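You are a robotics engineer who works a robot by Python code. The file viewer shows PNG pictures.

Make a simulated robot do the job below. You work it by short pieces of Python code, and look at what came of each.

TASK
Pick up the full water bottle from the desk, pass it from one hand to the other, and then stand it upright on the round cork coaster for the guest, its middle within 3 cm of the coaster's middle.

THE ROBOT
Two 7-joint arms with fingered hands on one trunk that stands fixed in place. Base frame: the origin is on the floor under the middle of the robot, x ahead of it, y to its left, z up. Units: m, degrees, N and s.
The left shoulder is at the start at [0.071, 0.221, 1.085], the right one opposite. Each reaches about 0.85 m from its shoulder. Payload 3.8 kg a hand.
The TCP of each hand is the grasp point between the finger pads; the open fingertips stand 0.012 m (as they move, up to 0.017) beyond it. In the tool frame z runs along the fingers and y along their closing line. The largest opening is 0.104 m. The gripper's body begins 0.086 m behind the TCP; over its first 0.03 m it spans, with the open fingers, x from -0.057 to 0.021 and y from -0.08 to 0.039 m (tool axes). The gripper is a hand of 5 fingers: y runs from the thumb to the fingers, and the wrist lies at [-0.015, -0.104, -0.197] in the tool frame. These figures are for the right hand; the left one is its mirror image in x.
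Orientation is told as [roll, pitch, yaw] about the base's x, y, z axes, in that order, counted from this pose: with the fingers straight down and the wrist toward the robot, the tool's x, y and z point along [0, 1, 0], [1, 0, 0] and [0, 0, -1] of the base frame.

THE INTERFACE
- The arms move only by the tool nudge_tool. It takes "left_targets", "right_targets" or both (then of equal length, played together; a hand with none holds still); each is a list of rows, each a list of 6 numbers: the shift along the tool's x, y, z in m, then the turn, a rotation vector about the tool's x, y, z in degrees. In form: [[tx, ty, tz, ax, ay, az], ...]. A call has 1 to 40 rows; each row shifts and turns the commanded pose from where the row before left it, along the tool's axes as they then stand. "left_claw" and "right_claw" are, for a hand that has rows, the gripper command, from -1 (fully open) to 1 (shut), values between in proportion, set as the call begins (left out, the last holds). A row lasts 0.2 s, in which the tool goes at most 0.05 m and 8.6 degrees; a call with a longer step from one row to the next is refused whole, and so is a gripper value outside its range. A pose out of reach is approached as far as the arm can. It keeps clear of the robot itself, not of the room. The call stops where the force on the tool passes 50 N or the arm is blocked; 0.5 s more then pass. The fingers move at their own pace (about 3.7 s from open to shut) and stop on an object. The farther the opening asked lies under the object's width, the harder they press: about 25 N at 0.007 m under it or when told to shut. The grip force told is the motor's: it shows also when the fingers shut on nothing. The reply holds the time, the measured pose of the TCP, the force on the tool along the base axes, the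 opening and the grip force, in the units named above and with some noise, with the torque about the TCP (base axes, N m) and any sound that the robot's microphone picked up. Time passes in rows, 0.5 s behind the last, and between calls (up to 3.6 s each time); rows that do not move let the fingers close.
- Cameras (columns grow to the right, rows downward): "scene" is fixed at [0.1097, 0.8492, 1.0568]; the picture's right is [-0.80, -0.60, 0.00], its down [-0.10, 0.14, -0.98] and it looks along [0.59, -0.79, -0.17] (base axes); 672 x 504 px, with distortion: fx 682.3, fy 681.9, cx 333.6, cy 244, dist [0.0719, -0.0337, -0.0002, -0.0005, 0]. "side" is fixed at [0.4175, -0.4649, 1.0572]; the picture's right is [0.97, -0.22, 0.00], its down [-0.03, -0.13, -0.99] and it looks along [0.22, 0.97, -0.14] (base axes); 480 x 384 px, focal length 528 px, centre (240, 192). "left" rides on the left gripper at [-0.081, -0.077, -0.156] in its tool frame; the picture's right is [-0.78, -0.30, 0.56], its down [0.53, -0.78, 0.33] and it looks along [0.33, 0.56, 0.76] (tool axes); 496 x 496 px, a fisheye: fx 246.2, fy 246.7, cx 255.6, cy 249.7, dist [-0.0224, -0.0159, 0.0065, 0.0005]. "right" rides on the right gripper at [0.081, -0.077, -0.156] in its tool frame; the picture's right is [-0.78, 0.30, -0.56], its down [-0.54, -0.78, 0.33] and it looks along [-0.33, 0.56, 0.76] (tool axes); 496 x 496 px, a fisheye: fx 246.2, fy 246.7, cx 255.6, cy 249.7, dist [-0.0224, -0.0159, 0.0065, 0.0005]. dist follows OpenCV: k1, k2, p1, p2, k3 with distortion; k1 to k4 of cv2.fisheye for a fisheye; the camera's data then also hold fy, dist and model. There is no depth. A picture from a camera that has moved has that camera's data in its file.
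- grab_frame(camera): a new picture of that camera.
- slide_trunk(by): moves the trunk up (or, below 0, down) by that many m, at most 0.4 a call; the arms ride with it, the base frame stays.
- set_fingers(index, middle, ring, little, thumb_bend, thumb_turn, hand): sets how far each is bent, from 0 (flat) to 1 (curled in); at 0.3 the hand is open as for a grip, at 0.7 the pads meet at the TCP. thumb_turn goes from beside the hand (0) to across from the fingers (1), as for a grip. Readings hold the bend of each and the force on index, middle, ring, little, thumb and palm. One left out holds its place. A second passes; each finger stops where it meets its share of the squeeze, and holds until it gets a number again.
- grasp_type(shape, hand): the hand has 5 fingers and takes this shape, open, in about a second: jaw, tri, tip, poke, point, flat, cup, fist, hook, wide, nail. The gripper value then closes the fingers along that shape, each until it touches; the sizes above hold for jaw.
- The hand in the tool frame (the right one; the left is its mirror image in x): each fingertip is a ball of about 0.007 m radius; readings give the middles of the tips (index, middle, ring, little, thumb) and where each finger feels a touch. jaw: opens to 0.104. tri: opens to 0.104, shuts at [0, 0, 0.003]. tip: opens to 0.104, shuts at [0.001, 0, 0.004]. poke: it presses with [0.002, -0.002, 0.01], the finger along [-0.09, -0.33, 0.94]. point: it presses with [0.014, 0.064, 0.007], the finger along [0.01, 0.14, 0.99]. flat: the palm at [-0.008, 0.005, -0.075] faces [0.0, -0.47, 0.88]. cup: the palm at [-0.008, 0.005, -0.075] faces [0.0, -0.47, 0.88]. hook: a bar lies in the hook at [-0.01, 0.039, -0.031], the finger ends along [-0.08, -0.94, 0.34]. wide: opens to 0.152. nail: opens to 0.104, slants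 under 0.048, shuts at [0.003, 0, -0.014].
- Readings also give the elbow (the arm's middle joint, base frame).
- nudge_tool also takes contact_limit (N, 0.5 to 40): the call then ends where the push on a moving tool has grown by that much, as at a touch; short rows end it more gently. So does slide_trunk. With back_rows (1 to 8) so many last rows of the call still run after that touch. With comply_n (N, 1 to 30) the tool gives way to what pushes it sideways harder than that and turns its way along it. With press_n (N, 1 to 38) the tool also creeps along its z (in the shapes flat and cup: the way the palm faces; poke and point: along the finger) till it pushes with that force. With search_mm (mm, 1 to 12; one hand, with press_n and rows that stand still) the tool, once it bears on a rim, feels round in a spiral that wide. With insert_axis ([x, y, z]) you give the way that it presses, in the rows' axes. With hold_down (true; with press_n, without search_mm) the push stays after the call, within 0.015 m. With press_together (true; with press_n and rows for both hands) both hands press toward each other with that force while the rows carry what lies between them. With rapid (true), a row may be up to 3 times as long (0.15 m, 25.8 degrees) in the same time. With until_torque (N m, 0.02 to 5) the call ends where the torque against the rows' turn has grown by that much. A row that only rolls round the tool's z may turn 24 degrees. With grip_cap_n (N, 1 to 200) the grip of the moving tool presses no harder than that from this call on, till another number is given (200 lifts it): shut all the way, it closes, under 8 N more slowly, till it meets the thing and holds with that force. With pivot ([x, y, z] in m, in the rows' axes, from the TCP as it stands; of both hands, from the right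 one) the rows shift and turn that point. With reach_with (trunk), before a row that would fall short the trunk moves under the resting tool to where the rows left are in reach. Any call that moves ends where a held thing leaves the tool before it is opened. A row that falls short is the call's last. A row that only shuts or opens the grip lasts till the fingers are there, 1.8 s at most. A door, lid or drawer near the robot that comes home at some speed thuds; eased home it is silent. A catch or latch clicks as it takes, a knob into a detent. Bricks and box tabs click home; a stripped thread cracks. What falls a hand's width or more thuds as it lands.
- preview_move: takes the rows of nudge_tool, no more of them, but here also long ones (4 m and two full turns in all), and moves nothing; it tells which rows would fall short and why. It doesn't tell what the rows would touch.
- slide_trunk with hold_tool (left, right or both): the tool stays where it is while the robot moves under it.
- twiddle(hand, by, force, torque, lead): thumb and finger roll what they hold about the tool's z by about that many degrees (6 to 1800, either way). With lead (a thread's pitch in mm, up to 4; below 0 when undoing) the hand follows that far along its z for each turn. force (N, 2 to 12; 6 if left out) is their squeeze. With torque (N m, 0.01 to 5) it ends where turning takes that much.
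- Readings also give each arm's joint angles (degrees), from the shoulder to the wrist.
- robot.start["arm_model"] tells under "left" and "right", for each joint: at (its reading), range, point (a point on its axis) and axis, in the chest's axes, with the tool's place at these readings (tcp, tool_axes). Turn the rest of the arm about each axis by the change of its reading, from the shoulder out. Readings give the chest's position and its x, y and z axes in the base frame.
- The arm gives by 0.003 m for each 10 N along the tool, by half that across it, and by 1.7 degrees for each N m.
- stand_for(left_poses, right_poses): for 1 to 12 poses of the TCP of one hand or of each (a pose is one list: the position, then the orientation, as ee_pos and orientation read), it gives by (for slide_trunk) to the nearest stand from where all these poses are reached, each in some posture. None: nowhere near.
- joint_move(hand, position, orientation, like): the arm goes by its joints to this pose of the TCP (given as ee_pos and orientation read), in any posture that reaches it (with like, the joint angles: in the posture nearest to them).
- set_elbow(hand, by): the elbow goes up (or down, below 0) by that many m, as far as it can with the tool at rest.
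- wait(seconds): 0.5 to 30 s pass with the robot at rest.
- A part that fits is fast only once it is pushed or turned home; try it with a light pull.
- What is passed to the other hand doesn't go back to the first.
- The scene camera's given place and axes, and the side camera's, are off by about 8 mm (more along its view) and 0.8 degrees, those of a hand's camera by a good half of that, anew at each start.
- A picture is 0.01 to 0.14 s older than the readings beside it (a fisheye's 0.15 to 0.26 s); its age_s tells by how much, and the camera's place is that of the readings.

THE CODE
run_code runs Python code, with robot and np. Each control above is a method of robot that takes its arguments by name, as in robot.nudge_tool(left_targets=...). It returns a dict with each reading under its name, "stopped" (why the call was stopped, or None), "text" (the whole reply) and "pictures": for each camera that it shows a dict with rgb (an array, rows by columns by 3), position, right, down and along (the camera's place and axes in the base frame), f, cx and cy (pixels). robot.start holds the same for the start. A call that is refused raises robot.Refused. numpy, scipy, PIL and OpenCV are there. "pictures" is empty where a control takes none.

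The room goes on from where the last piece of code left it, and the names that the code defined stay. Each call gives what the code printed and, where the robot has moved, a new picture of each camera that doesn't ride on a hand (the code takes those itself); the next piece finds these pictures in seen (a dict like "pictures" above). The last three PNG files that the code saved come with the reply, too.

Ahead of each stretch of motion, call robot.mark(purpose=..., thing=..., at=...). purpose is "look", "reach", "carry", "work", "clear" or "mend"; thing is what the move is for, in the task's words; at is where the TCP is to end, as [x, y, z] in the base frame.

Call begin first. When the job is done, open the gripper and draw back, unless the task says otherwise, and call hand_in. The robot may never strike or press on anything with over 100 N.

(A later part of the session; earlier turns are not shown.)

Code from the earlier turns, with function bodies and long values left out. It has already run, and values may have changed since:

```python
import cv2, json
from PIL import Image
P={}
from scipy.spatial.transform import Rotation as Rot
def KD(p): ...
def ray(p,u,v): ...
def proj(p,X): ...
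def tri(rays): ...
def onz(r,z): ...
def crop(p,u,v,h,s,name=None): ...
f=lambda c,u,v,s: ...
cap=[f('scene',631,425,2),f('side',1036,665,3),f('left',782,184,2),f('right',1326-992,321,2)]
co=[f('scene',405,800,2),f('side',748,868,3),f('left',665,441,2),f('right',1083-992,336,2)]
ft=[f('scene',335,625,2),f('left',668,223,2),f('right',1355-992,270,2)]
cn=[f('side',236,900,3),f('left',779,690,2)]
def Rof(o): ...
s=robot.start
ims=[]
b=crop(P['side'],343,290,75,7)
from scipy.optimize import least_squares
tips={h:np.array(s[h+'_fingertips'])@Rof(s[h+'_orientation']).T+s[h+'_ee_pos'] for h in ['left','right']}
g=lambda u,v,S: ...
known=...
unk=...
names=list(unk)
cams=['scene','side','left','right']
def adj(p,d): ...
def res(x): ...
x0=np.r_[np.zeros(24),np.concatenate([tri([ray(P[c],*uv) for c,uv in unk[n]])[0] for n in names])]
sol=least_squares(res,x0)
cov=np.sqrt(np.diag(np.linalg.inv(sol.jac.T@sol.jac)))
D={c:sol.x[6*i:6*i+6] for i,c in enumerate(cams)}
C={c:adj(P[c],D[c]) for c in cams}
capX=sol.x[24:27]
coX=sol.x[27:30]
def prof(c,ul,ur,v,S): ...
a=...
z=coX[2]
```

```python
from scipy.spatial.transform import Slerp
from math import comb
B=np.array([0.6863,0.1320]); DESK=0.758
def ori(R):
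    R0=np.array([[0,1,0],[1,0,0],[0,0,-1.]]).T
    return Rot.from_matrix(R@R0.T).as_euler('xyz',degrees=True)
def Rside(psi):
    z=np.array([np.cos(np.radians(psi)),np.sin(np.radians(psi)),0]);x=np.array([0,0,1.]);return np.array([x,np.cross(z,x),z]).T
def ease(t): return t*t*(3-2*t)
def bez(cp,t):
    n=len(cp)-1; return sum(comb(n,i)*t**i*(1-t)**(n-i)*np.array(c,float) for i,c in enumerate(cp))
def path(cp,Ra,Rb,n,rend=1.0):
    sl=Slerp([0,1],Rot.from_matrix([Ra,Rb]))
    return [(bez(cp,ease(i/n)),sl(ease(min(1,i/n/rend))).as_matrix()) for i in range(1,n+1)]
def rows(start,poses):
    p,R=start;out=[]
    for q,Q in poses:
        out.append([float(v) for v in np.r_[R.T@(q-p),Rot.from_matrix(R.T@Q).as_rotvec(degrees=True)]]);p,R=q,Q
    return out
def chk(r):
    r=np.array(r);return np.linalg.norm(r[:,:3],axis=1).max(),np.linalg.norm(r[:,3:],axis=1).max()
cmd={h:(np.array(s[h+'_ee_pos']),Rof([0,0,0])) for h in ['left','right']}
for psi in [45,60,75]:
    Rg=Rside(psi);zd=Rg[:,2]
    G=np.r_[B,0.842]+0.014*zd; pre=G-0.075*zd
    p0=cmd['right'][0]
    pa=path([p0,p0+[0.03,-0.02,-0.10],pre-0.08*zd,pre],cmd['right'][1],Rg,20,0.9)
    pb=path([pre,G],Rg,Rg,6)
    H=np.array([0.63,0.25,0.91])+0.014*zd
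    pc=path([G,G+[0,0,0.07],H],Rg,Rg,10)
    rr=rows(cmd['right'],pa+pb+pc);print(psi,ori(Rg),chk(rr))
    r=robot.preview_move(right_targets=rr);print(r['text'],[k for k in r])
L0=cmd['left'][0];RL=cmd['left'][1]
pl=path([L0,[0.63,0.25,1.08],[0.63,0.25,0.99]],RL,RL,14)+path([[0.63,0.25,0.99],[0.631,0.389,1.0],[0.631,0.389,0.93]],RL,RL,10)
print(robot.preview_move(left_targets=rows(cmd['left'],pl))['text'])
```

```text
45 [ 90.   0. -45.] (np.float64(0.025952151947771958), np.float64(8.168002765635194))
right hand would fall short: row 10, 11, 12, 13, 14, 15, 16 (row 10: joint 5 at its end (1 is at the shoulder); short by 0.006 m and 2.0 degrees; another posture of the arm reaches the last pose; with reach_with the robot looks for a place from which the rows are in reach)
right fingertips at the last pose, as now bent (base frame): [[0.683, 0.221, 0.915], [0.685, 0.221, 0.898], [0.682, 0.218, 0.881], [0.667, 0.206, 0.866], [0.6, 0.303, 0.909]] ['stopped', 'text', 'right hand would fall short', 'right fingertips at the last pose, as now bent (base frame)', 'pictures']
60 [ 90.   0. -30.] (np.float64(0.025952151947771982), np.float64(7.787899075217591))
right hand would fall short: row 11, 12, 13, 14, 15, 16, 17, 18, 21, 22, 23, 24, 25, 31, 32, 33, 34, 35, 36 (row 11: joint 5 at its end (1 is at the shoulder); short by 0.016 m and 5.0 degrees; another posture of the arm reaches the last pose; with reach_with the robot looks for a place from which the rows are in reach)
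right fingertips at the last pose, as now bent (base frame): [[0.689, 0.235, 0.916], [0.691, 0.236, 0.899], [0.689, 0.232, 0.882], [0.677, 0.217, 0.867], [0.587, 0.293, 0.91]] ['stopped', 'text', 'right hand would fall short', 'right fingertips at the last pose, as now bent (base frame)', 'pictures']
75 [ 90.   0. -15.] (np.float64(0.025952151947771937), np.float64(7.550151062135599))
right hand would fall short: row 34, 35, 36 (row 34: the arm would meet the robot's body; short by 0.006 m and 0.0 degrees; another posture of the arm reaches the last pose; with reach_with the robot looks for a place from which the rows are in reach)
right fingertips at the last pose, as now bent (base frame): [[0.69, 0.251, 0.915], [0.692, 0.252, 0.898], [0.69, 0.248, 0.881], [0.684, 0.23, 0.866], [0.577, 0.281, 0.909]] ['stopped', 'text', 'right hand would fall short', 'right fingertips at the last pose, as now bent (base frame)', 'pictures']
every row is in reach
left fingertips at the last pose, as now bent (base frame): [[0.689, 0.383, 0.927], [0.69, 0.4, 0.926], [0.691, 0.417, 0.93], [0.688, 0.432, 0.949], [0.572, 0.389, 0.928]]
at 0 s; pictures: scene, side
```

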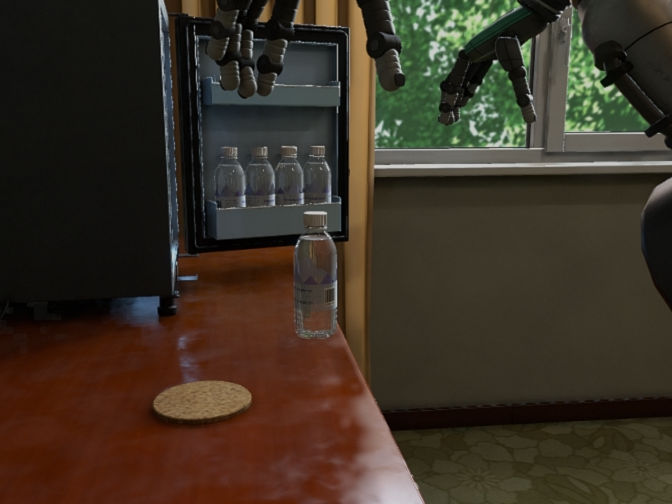

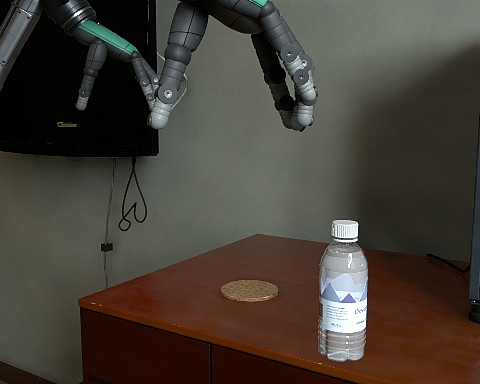

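```python
AM=s['arm_model']
CH=(np.array(s['chest position']),np.array(s['chest axes']).T)
def fk(h,q,CH=CH):
    m=AM[h];T=np.eye(4);pts=[]
    for i in range(7):
        a=np.array(m['axis'][i]);a/=np.linalg.norm(a);p=np.array(m['point'][i])
        pts.append((T@np.r_[p,1])[:3])
        R=Rot.from_rotvec(a*np.radians(q[i]-m['at'][i])).as_matrix();E=np.eye(4);E[:3,:3]=R;E[:3,3]=p-R@p;T=T@E
    tcp=(T@np.r_[m['tcp'],1])[:3];R=T[:3,:3]@np.array(m['tool_axes']).T
    return CH[0]+CH[1]@tcp,CH[1]@R,np.array(pts)@CH[1].T+CH[0]
def track(h,q,poses):
    q=np.array(q,float);out=[];rg=np.array(AM[h]['range'])
    for p,R in poses:
        q0=q.copy()
        def e(x):
            a,b,_=fk(h,x);return np.r_[(a-p)*1000,Rot.from_matrix(b@R.T).as_rotvec(degrees=True)*3,(x-q0)*0.03]
        q=least_squares(e,q0,bounds=(rg[:,0],rg[:,1])).x;out.append(q)
    return np.array(out)
for psi in [78,85,92]:
  for hs in [[0.665,0.20,0.91],[0.65,0.23,0.91]]:
    Rg=Rside(psi);zd=Rg[:,2]
    G=np.r_[B,0.842]+0.014*zd; pre=G-0.075*zd
    p0=cmd['right'][0]
    pa=path([p0,p0+[0.06,-0.01,-0.07],pre-0.08*zd,pre],cmd['right'][1],Rg,19,0.9)
    pb=path([pre,G],Rg,Rg,6)
    H=np.array(hs)+0.014*zd
    pc=path([G,G+[0,0,0.07],H],Rg,Rg,8)
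    pd=path([H,H-0.1*zd,H-0.2*zd+[-0.05,0,0]],Rg,Rg,7)
    rr=rows(cmd['right'],pa+pb+pc+pd);print(psi,hs,chk(rr))
    r=robot.preview_move(right_targets=rr);print(r['text'].split('\n')[0])
  Q=track('right',s['right_joint angles'],pa+pb+pc+pd)
  for i in [6,10,14,18,24,32,39]: print(i,Q[i].round(0),fk('right',Q[i])[2][3],fk('right',Q[i])[2][5])
```

```text
78 [0.665, 0.2, 0.91] (np.float64(0.04597194597399116), np.float64(7.940318331480936))
every row is in reach
78 [0.65, 0.23, 0.91] (np.float64(0.0459719459739911), np.float64(7.940318331480936))
every row is in reach
6 [ 100.   45.  -80.  113. -120.   59.  -91.] [ 0.2972 -0.4089  1.0804] [ 0.4506 -0.1218  1.1306]
10 [  72.   44.  -72.  100. -144.   22.  -74.] [ 0.2758 -0.4018  0.9765] [ 0.4953 -0.1566  0.963 ]
14 [  53.   25.  -57.   78. -153.   -1.  -73.] [ 0.2629 -0.3222  0.8869] [ 0.5232 -0.1248  0.8446]
18 [  52.   18.  -56.   71. -154.   -5.  -74.] [ 0.2673 -0.2904  0.8778] [ 0.5304 -0.0989  0.8271]
24 [  56.    4.  -54.   57. -156.   -6.  -77.] [ 0.2855 -0.2188  0.8843] [ 0.546  -0.0255  0.8271]
32 [  49.  -13.  -38.   63. -164.    9.  -93.] [ 0.2556 -0.1359  0.873 ] [0.5097 0.0725 0.8951]
39 [  28.   24.  -35.  110. -152.   16.  -89.] [ 0.1668 -0.3252  0.8278] [ 0.4181 -0.1231  0.8951]
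85 [0.665, 0.2, 0.91] (np.float64(0.0447663398728534), np.float64(7.895018631227493))
every row is in reach
85 [0.65, 0.23, 0.91] (np.float64(0.04476633987285337), np.float64(7.895018631227493))
every row is in reach
6 [  99.   45.  -79.  110. -116.   58.  -97.] [ 0.2981 -0.4077  1.0794] [ 0.4627 -0.1275  1.1331]
10 [  78.   43.  -78.   94. -119.   17.  -95.] [ 0.2874 -0.3992  0.9964] [ 0.5211 -0.1692  0.9653]
14 [  79.   28.  -95.   69. -116.  -19.  -82.] [ 0.3191 -0.333   0.974 ] [ 0.5542 -0.1418  0.845 ]
18 [  77.   22.  -94.   62. -115.  -23.  -81.] [ 0.3249 -0.3036  0.962 ] [ 0.5597 -0.1162  0.8271]
24 [  76.    9.  -92.   51. -114.  -21.  -83.] [ 0.3334 -0.2371  0.9536] [ 0.5662 -0.0414  0.8271]
32 [  58.   -5.  -52.   59. -125.    4. -114.] [ 0.2912 -0.1703  0.8972] [0.5299 0.0566 0.8951]
39 [  42.   33.  -46.  101. -116.    8. -110.] [ 0.2165 -0.3604  0.8713] [ 0.4625 -0.1427  0.8951]
92 [0.665, 0.2, 0.91] (np.float64(0.04351383121456256), np.float64(7.886996270998429))
right hand would fall short: row 15, 16, 17, 22 (row 15: joint 7 at its end (1 is at the shoulder); short by 0.007 m and 2.0 degrees; another posture of the arm reaches the last pose; with reach_with the robot looks for a place from which the rows are in reach)
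92 [0.65, 0.23, 0.91] (np.float64(0.043513831214562586), np.float64(7.886996270998429))
right hand would fall short: row 15, 16, 17, 22 (row 15: joint 7 at its end (1 is at the shoulder); short by 0.007 m and 2.0 degrees; another posture of the arm reaches the last pose; with reach_with the robot looks for a place from which the rows are in reach)
6 [  99.   45.  -78.  107. -112.   58. -102.] [ 0.3    -0.4053  1.0784] [ 0.475  -0.1322  1.1355]
10 [  75.   40.  -72.   87.  -90.   21. -128.] [ 0.2921 -0.3858  0.9832] [ 0.548  -0.1791  0.9675]
14 [  47.    2.  -16.   60.  -89.   42. -172.] [ 0.2617 -0.2227  0.8617] [ 0.5837 -0.1539  0.8514]
18 [  47.   -2.  -15.   57.  -90.   40. -172.] [ 0.2621 -0.2038  0.8627] [ 0.582  -0.1277  0.8431]
24 [  51.   -7.  -22.   52.  -90.   31. -172.] [ 0.2715 -0.1721  0.876 ] [ 0.5772 -0.053   0.847 ]
32 [  52.  -16.  -27.   54.  -97.   24. -165.] [ 0.2699 -0.1267  0.8905] [0.5519 0.0432 0.8951]
39 [  34.   10.  -20.   90.  -96.   38. -152.] [ 0.2046 -0.2623  0.8268] [ 0.5089 -0.1567  0.8951]
at 0 s; pictures: scene, side
```

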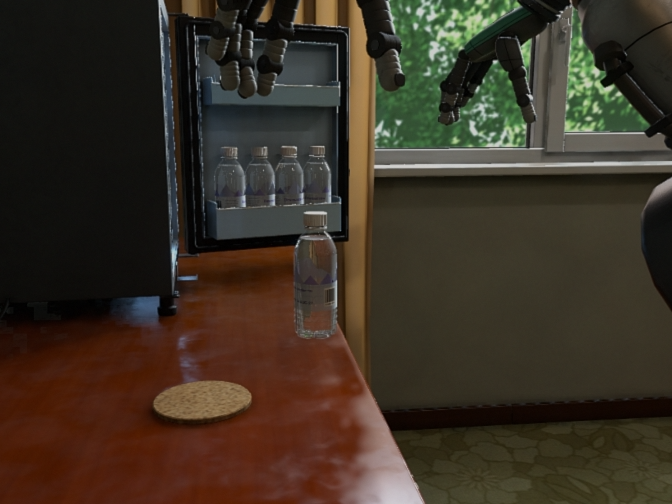

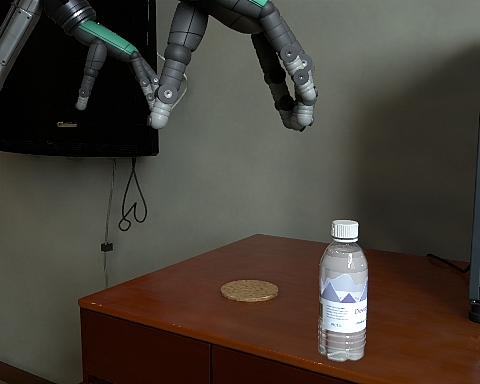

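```python
psi=81;Rg=Rside(psi);zd=Rg[:,2]
G=np.r_[B,0.842]+0.014*zd; pre=G-0.07*zd
p0=cmd['right'][0]
pa=path([p0,p0+[0.06,-0.01,-0.07],pre-0.07*zd,pre],cmd['right'][1],Rg,19,0.9)
box=np.array([[x,y,z] for x in np.linspace(-.058,.024,4) for y in np.linspace(-.068,.074,7) for z in np.linspace(-.129,.012,5)])
print('clear of bottle',min((np.linalg.norm((box@R.T+p)[:,:2]-B,axis=1)-.03).min() for p,R in pa),'lowest',min((box@R.T+p)[:,2].min() for p,R in pa))
pv=robot.preview_move(right_targets=rows(cmd['right'],pa+path([pre,G],Rg,Rg,6)+path([G,G+[0,0,.07],np.array([.66,.2,.91])+.014*zd],Rg,Rg,8)))['text'];print(pv)
def go(left=None,right=None,**kw):
    a={}
    if left is not None: a['left_targets']=rows(cmd['left'],left)
    if right is not None: a['right_targets']=rows(cmd['right'],right)
    r=robot.nudge_tool(**a,**kw)
    if left is not None: cmd['left']=left[-1]
    if right is not None: cmd['right']=right[-1]
    print('stopped:',r['stopped']);print(r['text'])
    return r
def shot(c):
    p=robot.grab_frame(camera=c)['pictures'][c]
    if c in('scene','side'): return adj(p,D[c])
    R0=np.array([P[c]['right'],P[c]['down'],P[c]['along']]).T;R1=np.array([p['right'],p['down'],p['along']]).T
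    M=R1@R0.T
    return adj(p,np.r_[M@D[c][:3],M@D[c][3:]])
def overlay(p,base,axis=np.array([0,0,1.]),S=2,pts=()):
    im=np.array(Image.fromarray(p['rgb']).resize((p['rgb'].shape[1]*S,p['rgb'].shape[0]*S),Image.BICUBIC))
    im=(255*(im/255.)**0.75).astype(np.uint8)
    u=np.cross(axis,[1,0,0]);u/=np.linalg.norm(u);v=np.cross(axis,u)
    for h,r in [(0,.028),(.06,.030),(.114,.030),(.173,.016)]:
        X=np.array([base+h*axis+r*(np.cos(t)*u+np.sin(t)*v) for t in np.linspace(0,2*np.pi,25)])
        for q in proj(p,X): cv2.circle(im,(int((q[0]+.5)*S),int((q[1]+.5)*S)),1,(0,255,0),-1)
    for X in pts:
        q=proj(p,X)[0];cv2.circle(im,(int((q[0]+.5)*S),int((q[1]+.5)*S)),3,(255,0,0),-1)
    return im
if pv.startswith('every row'):
    robot.mark(purpose='reach',thing='full water bottle',at=[float(v) for v in G])
    r=go(right=pa)
    print(pre,ori(Rg))
    pr=shot('right');Image.fromarray(overlay(pr,np.r_[B,DESK])).save('r.png')
```

```text
clear of bottle 0.014102154142399896 lowest 0.7839999999999999
every row is in reach
right fingertips at the last pose, as now bent (base frame): [[0.72, 0.208, 0.916], [0.721, 0.208, 0.899], [0.72, 0.205, 0.882], [0.715, 0.186, 0.867], [0.604, 0.225, 0.91]]
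stopped: None
t: 4.2
left_ee_pos: [0.4188, 0.4572, 1.0771]
left_orientation: [0.0, 0.1, 0.0]
left_wrist_force: [0.4, -0.5, 1.1]
left_wrist_torque: [-0.02, 0.02, 0.03]
left_finger_gap: 0.1036
left_grip_force: 0.0
left_shape: jaw
left_bend: [0.3, 0.3, 0.3, 0.3, 0.3, 0.97]
left_finger forces: [0.0, 0.0, 0.1, 0.0, 0.0, 0.0]
left_fingertips: [[-0.006, 0.058, 0.0028], [0.0112, 0.0595, 0.0042], [0.0284, 0.0599, -0.0005], [0.043, 0.0573, -0.0193], [0.0009, -0.0593, 0.0022]]
left_joint angles: [33.7, 67.3, 31.0, 111.7, 73.8, -110.4, 9.7]
left_elbow: [0.1301, 0.4967, 1.0017]
right_ee_pos: [0.678, 0.0772, 0.8415]
right_orientation: [89.9, 0.2, -9.3]
right_wrist_force: [0.1, 0.4, 0.9]
right_wrist_torque: [-0.02, 0.03, -0.03]
right_finger_gap: 0.1039
right_grip_force: 0.1
right_shape: jaw
right_bend: [0.3, 0.3, 0.3, 0.3, 0.3, 0.97]
right_finger forces: [0.1, 0.0, 0.1, 0.0, 0.0, 0.1]
right_fingertips: [[0.0053, 0.0579, 0.0027], [-0.0107, 0.059, 0.0041], [-0.0282, 0.0588, 0.0004], [-0.0432, 0.0568, -0.0187], [0.0003, -0.0593, 0.0023]]
right_joint angles: [60.1, 20.3, -66.8, 66.8, -139.8, -10.1, -78.6]
right_elbow: [0.2904, -0.2952, 0.903]
right joints allow a turn about the tool's z of: [30.0, -40.0]
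trunk travel left (down, up): [-0.17, 0.287]
chest position: [0.0327, 0.0, 1.0935]
chest axes: [[0.9769, 0.0, -0.2137], [0.0, 1.0, -0.0001], [0.2137, 0.0001, 0.9769]]
[0.6775 0.0767 0.842 ] [90.  0. -9.]
at 4 s; pictures: scene, side, r.png
```

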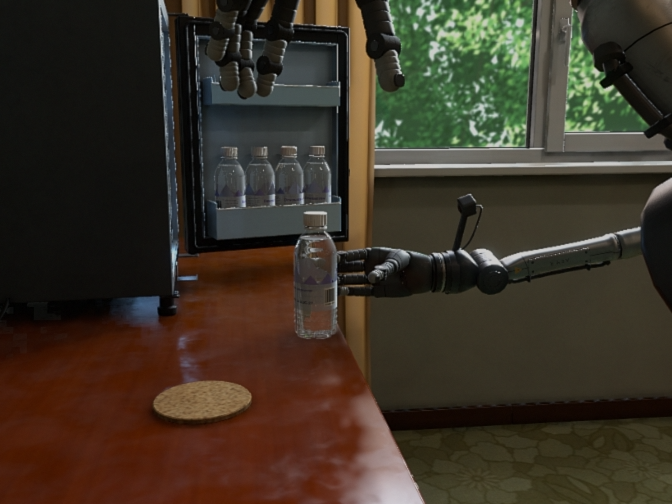

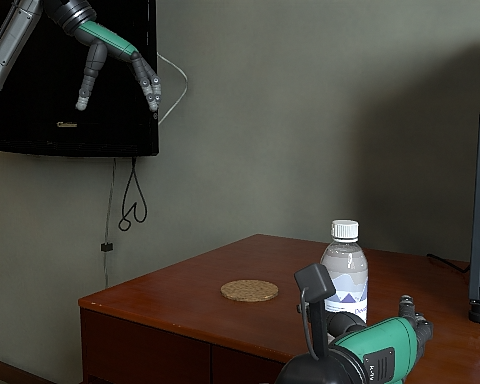

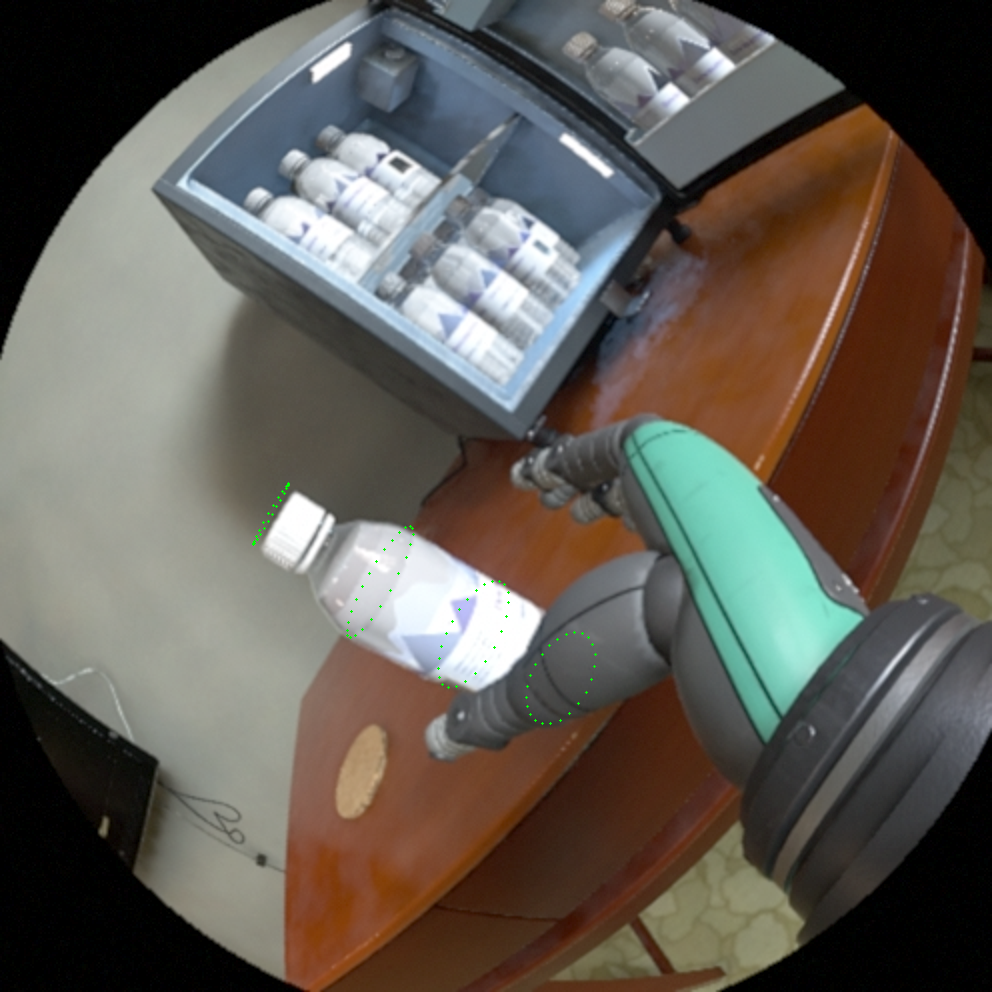

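```python
def brief(r,hs=('left','right')):
    print('t',r['t'],'stopped:',r['stopped'])
    for l in r['text'].split('\n'):
        if l.startswith(('chest','trunk travel','t:')): continue
        if l.startswith(('left','right')) and not l.startswith(tuple(hs)): continue
        print(l)
def go(left=None,right=None,show=None,**kw):
    a={}
    if left is not None: a['left_targets']=rows(cmd['left'],left)
    if right is not None: a['right_targets']=rows(cmd['right'],right)
    r=robot.nudge_tool(**a,**kw)
    if left is not None: cmd['left']=left[-1]
    if right is not None: cmd['right']=right[-1]
    brief(r,show or [k.split('_')[0] for k in a])
    return r
r=go(right=path([pre,G],Rg,Rg,6))
if r['stopped'] is None and max(r['right_finger forces'])<1:
    r=go(right=[cmd['right']]*4,right_claw=1,grip_cap_n=20)
pr=shot('right');Image.fromarray(overlay(pr,np.r_[B,DESK])).save('r.png')
Image.fromarray(overlay(shot('scene'),np.r_[B,DESK],S=4)[700:1450,1000:1900]).save('sc.png')
```

```text
t 6.0 stopped: None
right_ee_pos: [0.689, 0.1455, 0.8417]
right_orientation: [89.9, 0.2, -9.1]
right_wrist_force: [1.4, -0.2, 0.4]
right_wrist_torque: [0.02, -0.03, 0.03]
right_finger_gap: 0.1039
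right_grip_force: 0.0
right_shape: jaw
right_bend: [0.3, 0.3, 0.3, 0.3, 0.3, 0.97]
right_finger forces: [0.0, 0.1, 0.0, 0.0, 0.1, 0.0]
right_fingertips: [[0.0053, 0.0579, 0.0027], [-0.0107, 0.059, 0.0041], [-0.0282, 0.0588, 0.0004], [-0.0432, 0.0568, -0.0187], [0.0003, -0.0593, 0.0023]]
right_joint angles: [62.5, 7.4, -66.4, 54.3, -140.1, -10.4, -81.4]
right_elbow: [0.3023, -0.2319, 0.9066]
right joints allow a turn about the tool's z of: [90.0, -30.0]
t 9.4 stopped: None
right_ee_pos: [0.6886, 0.1451, 0.8411]
right_orientation: [89.9, 0.0, -8.9]
right_wrist_force: [1.4, 1.0, 0.3]
right_mean force: [0.42, 0.28, 0.07]
right_wrist_torque: [0.02, -0.12, 0.06]
right_finger_gap: 0.0384
right_grip_force: 20.0
right_shape: jaw
right_bend: [0.57, 0.57, 0.55, 0.55, 0.55, 1.0]
right_finger forces: [10.4, 4.9, 3.0, 1.6, 20.1, 0.0]
right_fingertips: [[0.0048, 0.0245, 0.0039], [-0.0122, 0.0238, 0.0038], [-0.029, 0.0275, 0.0002], [-0.0439, 0.0305, -0.012], [0.0009, -0.0315, 0.0027]]
right_touch: [[0.0059, 0.0228, -0.0019], [-0.0112, 0.0208, -0.0007], [-0.0276, 0.0217, -0.0006], [-0.0433, 0.0247, -0.0147], [0.0018, -0.0283, -0.0033]]
right_joint angles: [62.6, 7.3, -66.5, 54.2, -140.2, -10.6, -81.4]
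right_elbow: [0.302, -0.2315, 0.9085]
right joints allow a turn about the tool's z of: [90.0, -30.0]
at 9 s; pictures: scene, side, r.png, sc.png
```

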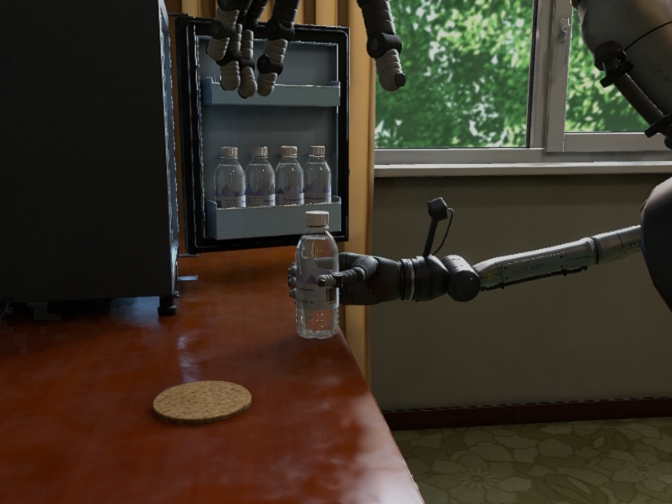

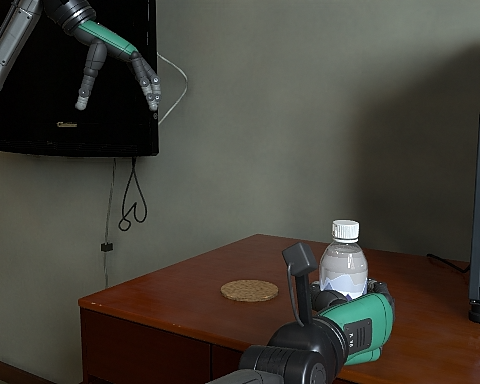

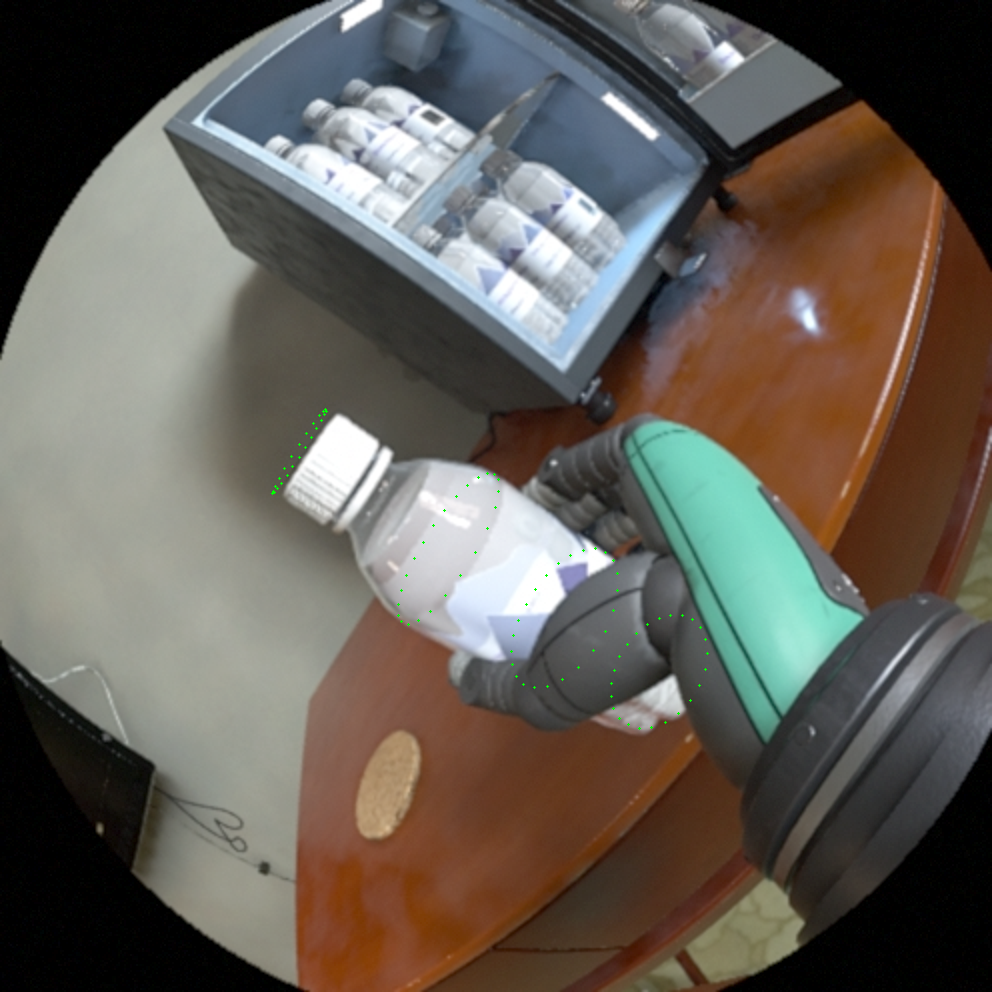

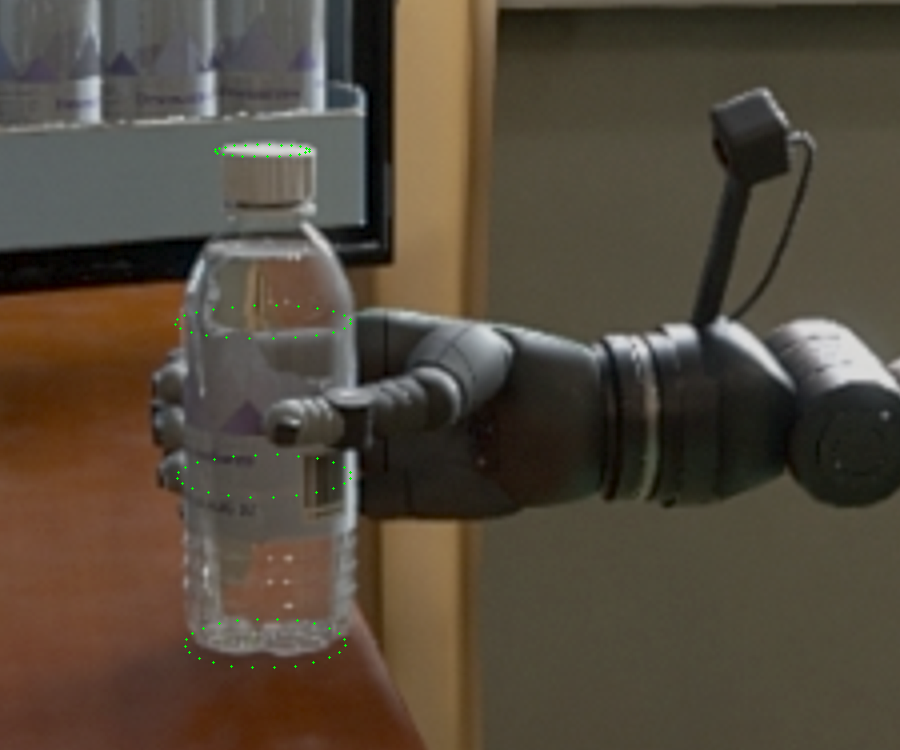

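```python
HB=np.array([0.660,0.200]); H=np.r_[HB,0.905]+0.017*zd
capz=0.929+(0.905-0.842)
n=16
pc=path([G,G+[0,0,.05],H+[0.01,-0.03,0],H],Rg,Rg,12);pc+= [pc[-1]]*(n-12)
Lpre=np.r_[HB+[0,-0.002],capz+0.04]
L0=cmd['left'][0];RL=cmd['left'][1]
pl=path([L0,L0+[0.08,-0.085,0.003],Lpre+[-0.015,0.015,0.04],Lpre],RL,RL,n)
print(chk(rows(cmd['left'],pl)),chk(rows(cmd['right'],pc)))
ext=path([Lpre,Lpre-[0,0,.05]],RL,RL,5)
pv=robot.preview_move(left_targets=rows(cmd['left'],pl+ext),right_targets=rows(cmd['right'],pc+[pc[-1]]*5))['text'];print(pv)
if pv.startswith('every row'):
    robot.mark(purpose='carry',thing='full water bottle, to pass it to the other hand',at=[float(v) for v in H])
    r=robot.grasp_type(shape='tri',hand='left');print(r['left_fingertips'],r['left_bend'])
    r=go(left=pl,right=pc,left_claw=-0.3)
    Image.fromarray(overlay(shot('left'),np.r_[HB,capz-.173])).save('l.png')
    Image.fromarray(overlay(shot('right'),np.r_[HB,capz-.173])).save('r.png')
    a=overlay(shot('scene'),np.r_[HB,capz-.173],S=4)[300:1300,800:1600];b=overlay(shot('side'),np.r_[HB,capz-.173],S=4)[300:1300,800:1600]
    Image.fromarray(np.hstack([a,b])).save('sc.png')
```

```text
(np.float64(0.041036993799239196), np.float64(0.0)) (np.float64(0.013167704550381947), np.float64(0.0))
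every row is in reach
left fingertips at the last pose, as now bent (base frame): [[0.718, 0.192, 0.98], [0.719, 0.209, 0.979], [0.72, 0.226, 0.983], [0.717, 0.241, 1.002], [0.601, 0.198, 0.981]]
right fingertips at the last pose, as now bent (base frame): [[0.687, 0.217, 0.91], [0.687, 0.217, 0.894], [0.689, 0.212, 0.877], [0.69, 0.2, 0.862], [0.632, 0.224, 0.906]]
[[-0.0093, 0.0583, 0.0033], [0.0087, 0.0587, 0.0036], [0.0249, -0.0067, -0.0532], [0.0357, -0.0089, -0.0568], [0.0, -0.0596, 0.0019]] [0.31, 0.3, 0.94, 0.93, 0.3, 0.97]
t 14.7 stopped: None
left_ee_pos: [0.659, 0.1994, 1.0337]
left_orientation: [0.0, 0.1, 0.0]
left_wrist_force: [0.6, 0.7, -0.1]
left_wrist_torque: [0.01, 0.0, 0.0]
left_finger_gap: 0.0676
left_grip_force: 0.1
left_shape: tri
left_bend: [0.44, 0.44, 0.95, 0.96, 0.44, 0.99]
left_finger forces: [0.0, 0.1, 0.0, 0.0, 0.1, 0.0]
left_fingertips: [[-0.0093, 0.0403, 0.004], [0.0092, 0.041, 0.0039], [0.0248, -0.0062, -0.0567], [0.0366, -0.0096, -0.062], [0.0, -0.0422, 0.0025]]
left_joint angles: [87.8, 31.6, -41.6, 82.6, 46.4, -96.0, 29.8]
left_elbow: [0.328, 0.3576, 1.0412]
right_ee_pos: [0.663, 0.2163, 0.904]
right_orientation: [90.1, 0.3, -9.2]
right_wrist_force: [1.3, -0.3, -2.9]
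right_wrist_torque: [0.07, -0.02, -0.03]
right_finger_gap: 0.0347
right_grip_force: 20.0
right_shape: jaw
right_bend: [0.6, 0.6, 0.57, 0.55, 0.53, 1.0]
right_finger forces: [13.1, 5.3, 1.9, 2.3, 21.0, 0.0]
right_fingertips: [[0.007, 0.0208, 0.0043], [-0.0107, 0.0208, 0.0046], [-0.0266, 0.0236, 0.0006], [-0.0428, 0.0293, -0.0126], [0.0, -0.028, 0.0016]]
right_touch: [[0.0069, 0.0245, -0.0113], [-0.0116, 0.0172, 0.0013], [-0.0274, 0.02, -0.0032], [-0.0432, 0.0244, -0.0138], [0.0002, -0.0269, -0.0091]]
right_joint angles: [54.4, -4.0, -47.4, 63.0, -149.6, 6.0, -92.7]
right_elbow: [0.2795, -0.1773, 0.8838]
left joints allow a turn about the tool's z of: [80.0, -90.0]
right joints allow a turn about the tool's z of: [100.0, -40.0]
at 15 s; pictures: scene, side, l.png, r.png, sc.png
```

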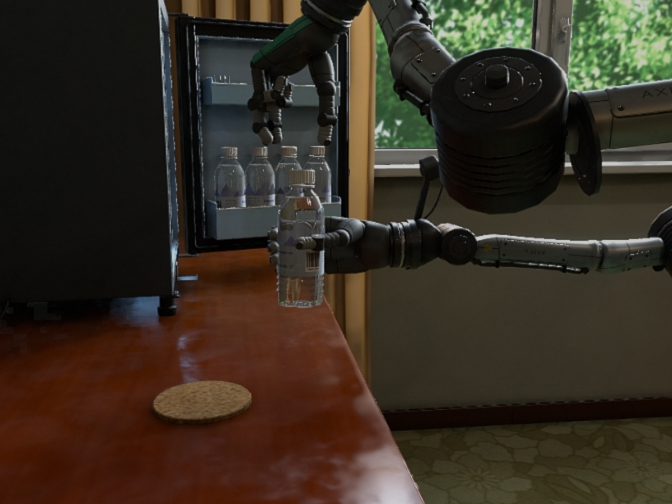

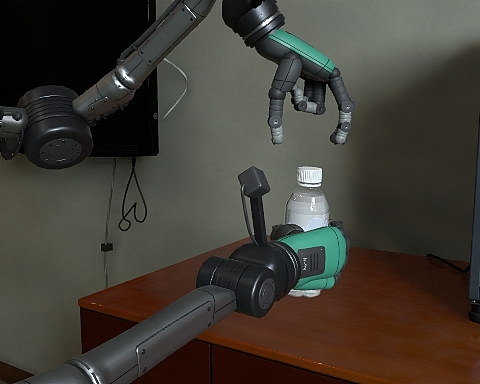

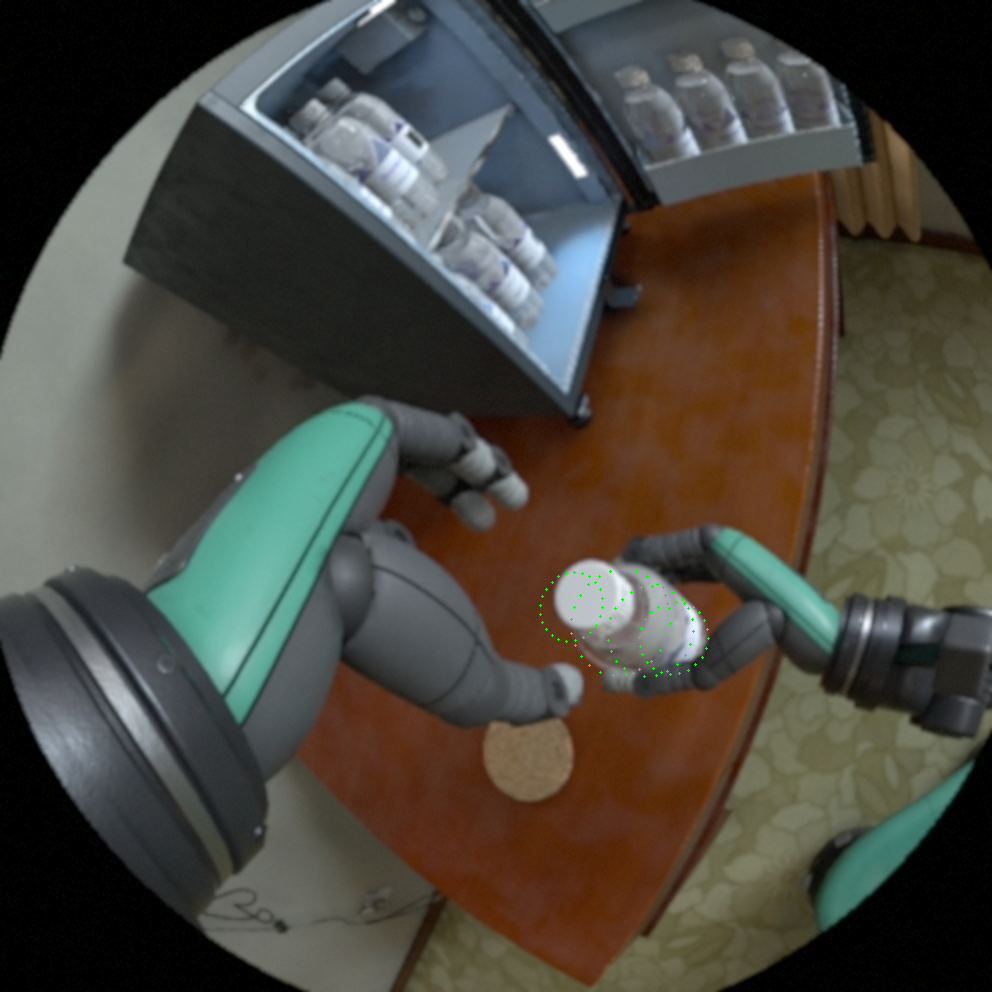

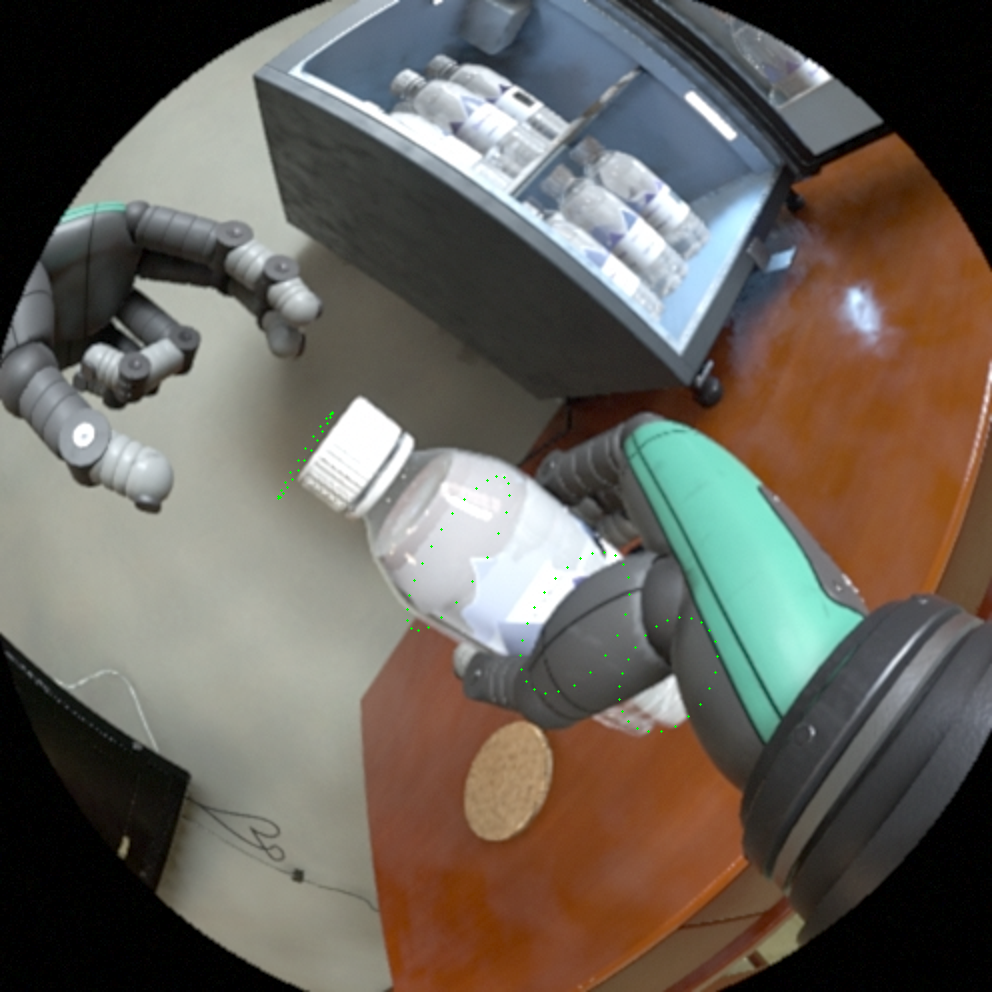

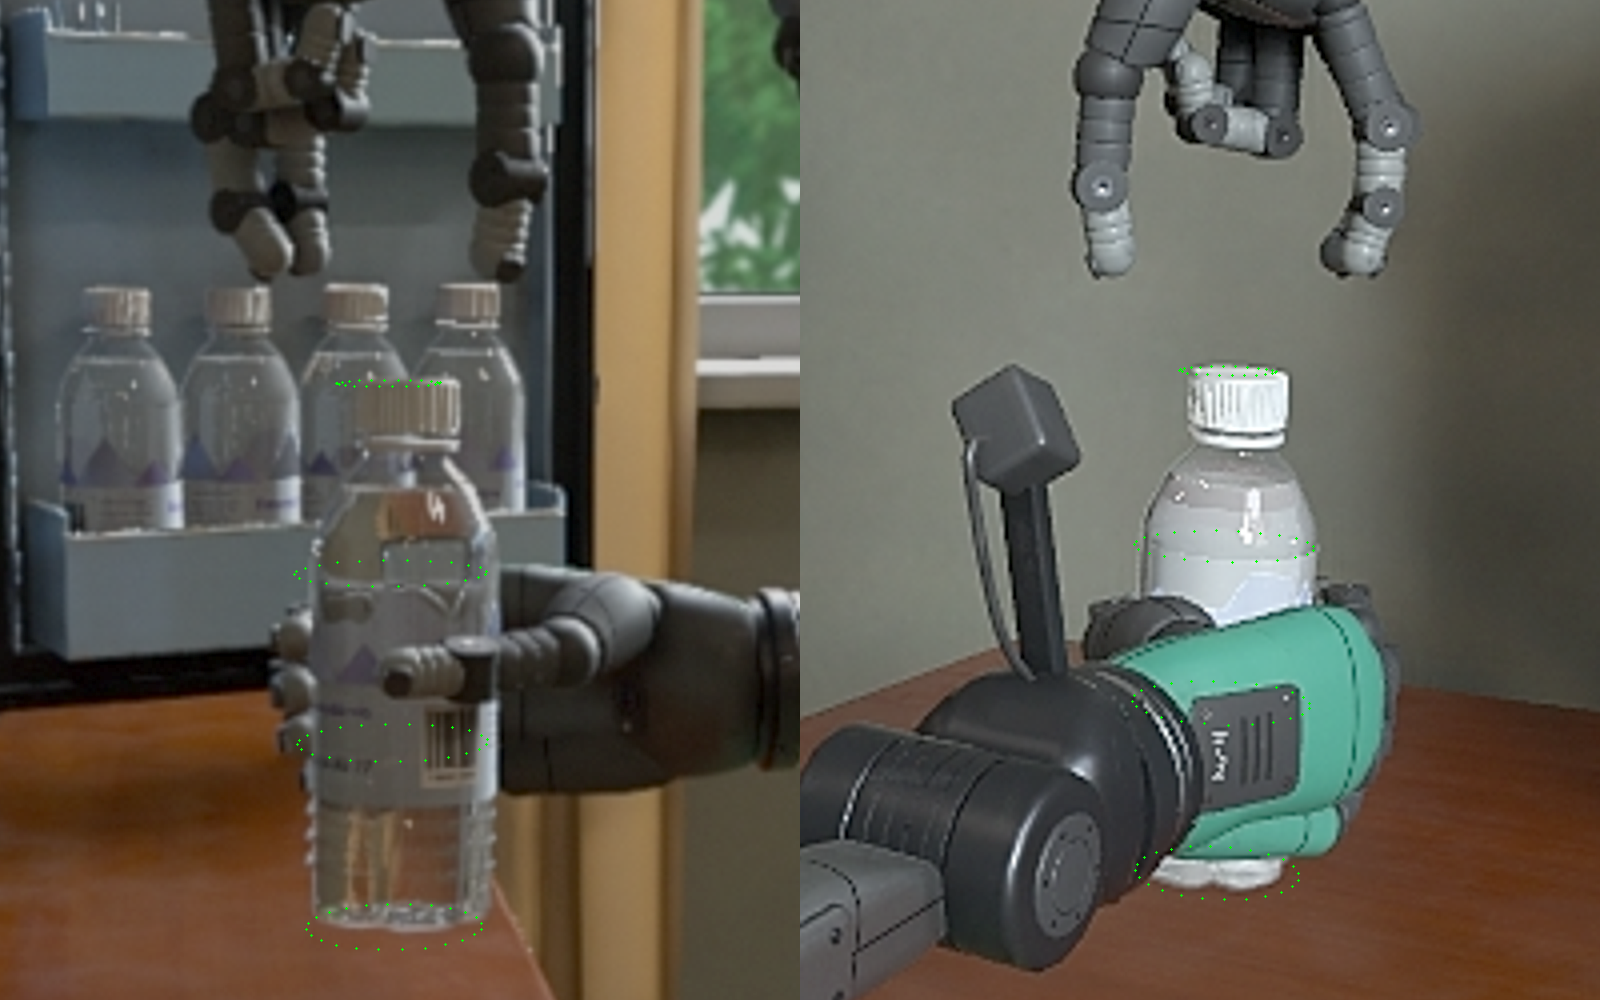

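```python
Q={c:shot(c) for c in cams}
rs=[ray(Q['scene'],*g(800+409,300+381,4)),ray(Q['side'],*g(1240,300+369,4)),ray(Q['left'],*g(586,595,2)),ray(Q['right'],*g(330,439,2))]
print(tri(rs),tri(rs[:2]),tri(rs[1:3]),tri([rs[0],rs[3]]),tri(rs[2:]))
T=np.array(r['left_fingertips'])@Rof(r['left_orientation']).T+r['left_ee_pos'];print(T)
th=[ray(Q['scene'],*g(800+497,300+255,4)),ray(Q['side'],*g(1111,300+256,4)),ray(Q['left'],*g(566,682,2)),ray(Q['right'],*g(150,476,2))]
print('thumb',tri(th))
ix=[ray(Q['scene'],*g(800+308,300+255,4)),ray(Q['side'],*g(1364,300+255,4)),ray(Q['left'],*g(513,494,2)),ray(Q['right'],*g(301,307,2))]
print('index',tri(ix))
print('base',tri([ray(Q['scene'],*g(800+401,300+918,4)),ray(Q['side'],*g(1215,300+872,4))]))
print('coaster',onz(ray(Q['left'],*g(528,755,2)),.766),tri([ray(Q['left'],*g(528,755,2)),ray(Q['right'],*g(509,780,2)),ray(C['scene'],*g(405,800,2)),ray(C['side'],*g(748,868,3))]))
print(cmd['left'][0],r['left_ee_pos'])
```

```text
(array([0.6612, 0.1901, 0.9911]), [0.0013, 0.0024, 0.0011, 0.0038]) (array([0.6604, 0.1897, 0.9928]), [0.0007, 0.0007]) (array([0.6606, 0.1904, 0.9934]), [0.0002, 0.0002]) (array([0.6616, 0.1882, 0.9897]), [0.0022, 0.0022]) (array([0.6634, 0.192 , 0.9876]), [0.0009, 0.0009])
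[[0.6993 0.1901 1.0296]
 [0.7    0.2086 1.0297]
 [0.6529 0.2242 1.0904]
 [0.6495 0.236  1.0957]
 [0.6168 0.1994 1.0313]]
thumb (array([0.6201, 0.1975, 1.0295]), [0.0021, 0.0019, 0.0004, 0.0034])
index (array([0.7032, 0.1893, 1.029 ]), [0.0015, 0.0016, 0.0011, 0.0033])
base (array([0.6588, 0.1975, 0.8205]), [0.0008, 0.0008])
coaster [0.6267 0.3895 0.766 ] (array([0.6302, 0.389 , 0.7632]), [0.0039, 0.0048, 0.0013, 0.0013])
[0.66  0.198 1.032] [0.659, 0.1994, 1.0337]
at 15 s; pictures: none, as the robot has not moved
```

```python
LG=np.array([0.6605,0.190,0.9825])
robot.mark(purpose='reach',thing='full water bottle in the right hand',at=[float(v) for v in LG])
r=go(left=path([Lpre,LG+[0,0,.022],LG],RL,RL,6),show=('left','right'))
if r['stopped'] is None and max(r['left_finger forces'])<1:
    r=go(left=[cmd['left']]*4,left_claw=1,grip_cap_n=20,show=('left','right'))
def views(pts=()):
    def im(c,S):
        p=shot(c);a=np.array(Image.fromarray(p['rgb']).resize((p['rgb'].shape[1]*S,p['rgb'].shape[0]*S),Image.BICUBIC));return (255*(a/255.)**0.75).astype(np.uint8)
    Image.fromarray(np.hstack([im('left',2),im('right',2)])).save('hands.png')
    return im
im=views()
Image.fromarray(np.hstack([im('scene',4)[300:1300,800:1600],im('side',4)[300:1300,800:1600]])).save('sc.png')
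```

```text
t 16.4 stopped: None
left_ee_pos: [0.66, 0.1897, 0.9832]
left_orientation: [0.0, 0.2, 0.0]
left_wrist_force: [0.6, 0.3, -0.7]
left_wrist_torque: [-0.02, 0.0, -0.02]
left_finger_gap: 0.0676
left_grip_force: 0.0
left_shape: tri
left_bend: [0.44, 0.44, 0.95, 0.96, 0.44, 0.99]
left_finger forces: [0.0, 0.0, 0.0, 0.0, 0.0, 0.1]
left_fingertips: [[-0.0093, 0.0403, 0.004], [0.0092, 0.041, 0.0039], [0.0248, -0.0062, -0.0567], [0.0366, -0.0096, -0.062], [0.0, -0.0422, 0.0025]]
left_joint angles: [82.4, 33.3, -43.9, 85.9, 45.2, -91.4, 32.7]
left_elbow: [0.3149, 0.3658, 1.0176]
right_ee_pos: [0.6629, 0.2164, 0.904]
right_orientation: [90.1, 0.3, -9.2]
right_wrist_force: [-0.4, 0.4, -3.1]
right_wrist_torque: [0.04, -0.01, -0.02]
right_finger_gap: 0.0347
right_grip_force: 20.6
right_shape: jaw
right_bend: [0.6, 0.6, 0.58, 0.56, 0.53, 1.0]
right_finger forces: [13.0, 5.2, 2.2, 2.4, 21.2, 0.0]
right_fingertips: [[0.007, 0.0208, 0.0043], [-0.0107, 0.0208, 0.0046], [-0.0282, 0.0246, -0.0005], [-0.0415, 0.0273, -0.0126], [0.0, -0.028, 0.0016]]
right_touch: [[0.0069, 0.0248, -0.0116], [-0.0112, 0.0172, 0.0014], [-0.0282, 0.0191, -0.0031], [-0.0421, 0.0237, -0.0131], [0.0004, -0.0285, -0.01]]
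right_joint angles: [54.4, -4.0, -47.5, 63.0, -149.6, 6.0, -92.7]
right_elbow: [0.2795, -0.1773, 0.8838]
left joints allow a turn about the tool's z of: [90.0, -100.0]
t 19.1 stopped: None
left_ee_pos: [0.6599, 0.1897, 0.9831]
left_orientation: [0.0, 0.2, 0.0]
left_wrist_force: [-1.0, -0.1, -0.4]
left_mean force: [-0.16, 0.08, 0.2]
left_wrist_torque: [0.0, -0.02, -0.03]
left_finger_gap: 0.0201
left_grip_force: 20.0
left_shape: tri
left_bend: [0.63, 0.63, 1.0, 1.0, 0.59, 1.0]
left_finger forces: [9.2, 8.8, 0.1, 0.1, 18.5, 0.0]
left_fingertips: [[-0.0088, 0.0161, 0.0032], [0.0084, 0.0166, 0.005], [0.0249, -0.0069, -0.0631], [0.0367, -0.0073, -0.0681], [-0.0013, -0.0205, 0.0027]]
left_touch: [[-0.0067, 0.0121, 0.0037], [0.0062, 0.0116, 0.0034], -, -, [-0.0001, -0.0167, 0.0025]]
left_joint angles: [82.4, 33.3, -43.9, 85.9, 45.2, -91.5, 32.7]
left_elbow: [0.3149, 0.3658, 1.0176]
right_ee_pos: [0.6629, 0.2166, 0.904]
right_orientation: [90.1, 0.4, -9.1]
right_wrist_force: [0.7, -1.4, -2.6]
right_mean force: [0.12, 0.04, -3.41]
right_wrist_torque: [0.07, 0.03, 0.02]
right_finger_gap: 0.0343
right_grip_force: 19.9
right_shape: jaw
right_bend: [0.6, 0.6, 0.58, 0.56, 0.53, 1.0]
right_finger forces: [13.6, 4.5, 2.5, 2.4, 21.2, 0.0]
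right_fingertips: [[0.007, 0.0208, 0.0043], [-0.0117, 0.0203, 0.0044], [-0.0282, 0.0246, -0.0005], [-0.0415, 0.0273, -0.0126], [0.0, -0.028, 0.0016]]
right_touch: [[0.0068, 0.0253, -0.0121], [-0.0112, 0.0161, 0.0006], [-0.028, 0.0206, -0.0032], [-0.0424, 0.024, -0.0136], [0.0, -0.0279, -0.0099]]
right_joint angles: [54.5, -4.0, -47.5, 63.0, -149.6, 6.0, -92.7]
right_elbow: [0.2795, -0.1773, 0.8838]
left joints allow a turn about the tool's z of: [90.0, -100.0]
at 19 s; pictures: scene, side, hands.png, sc.png
```

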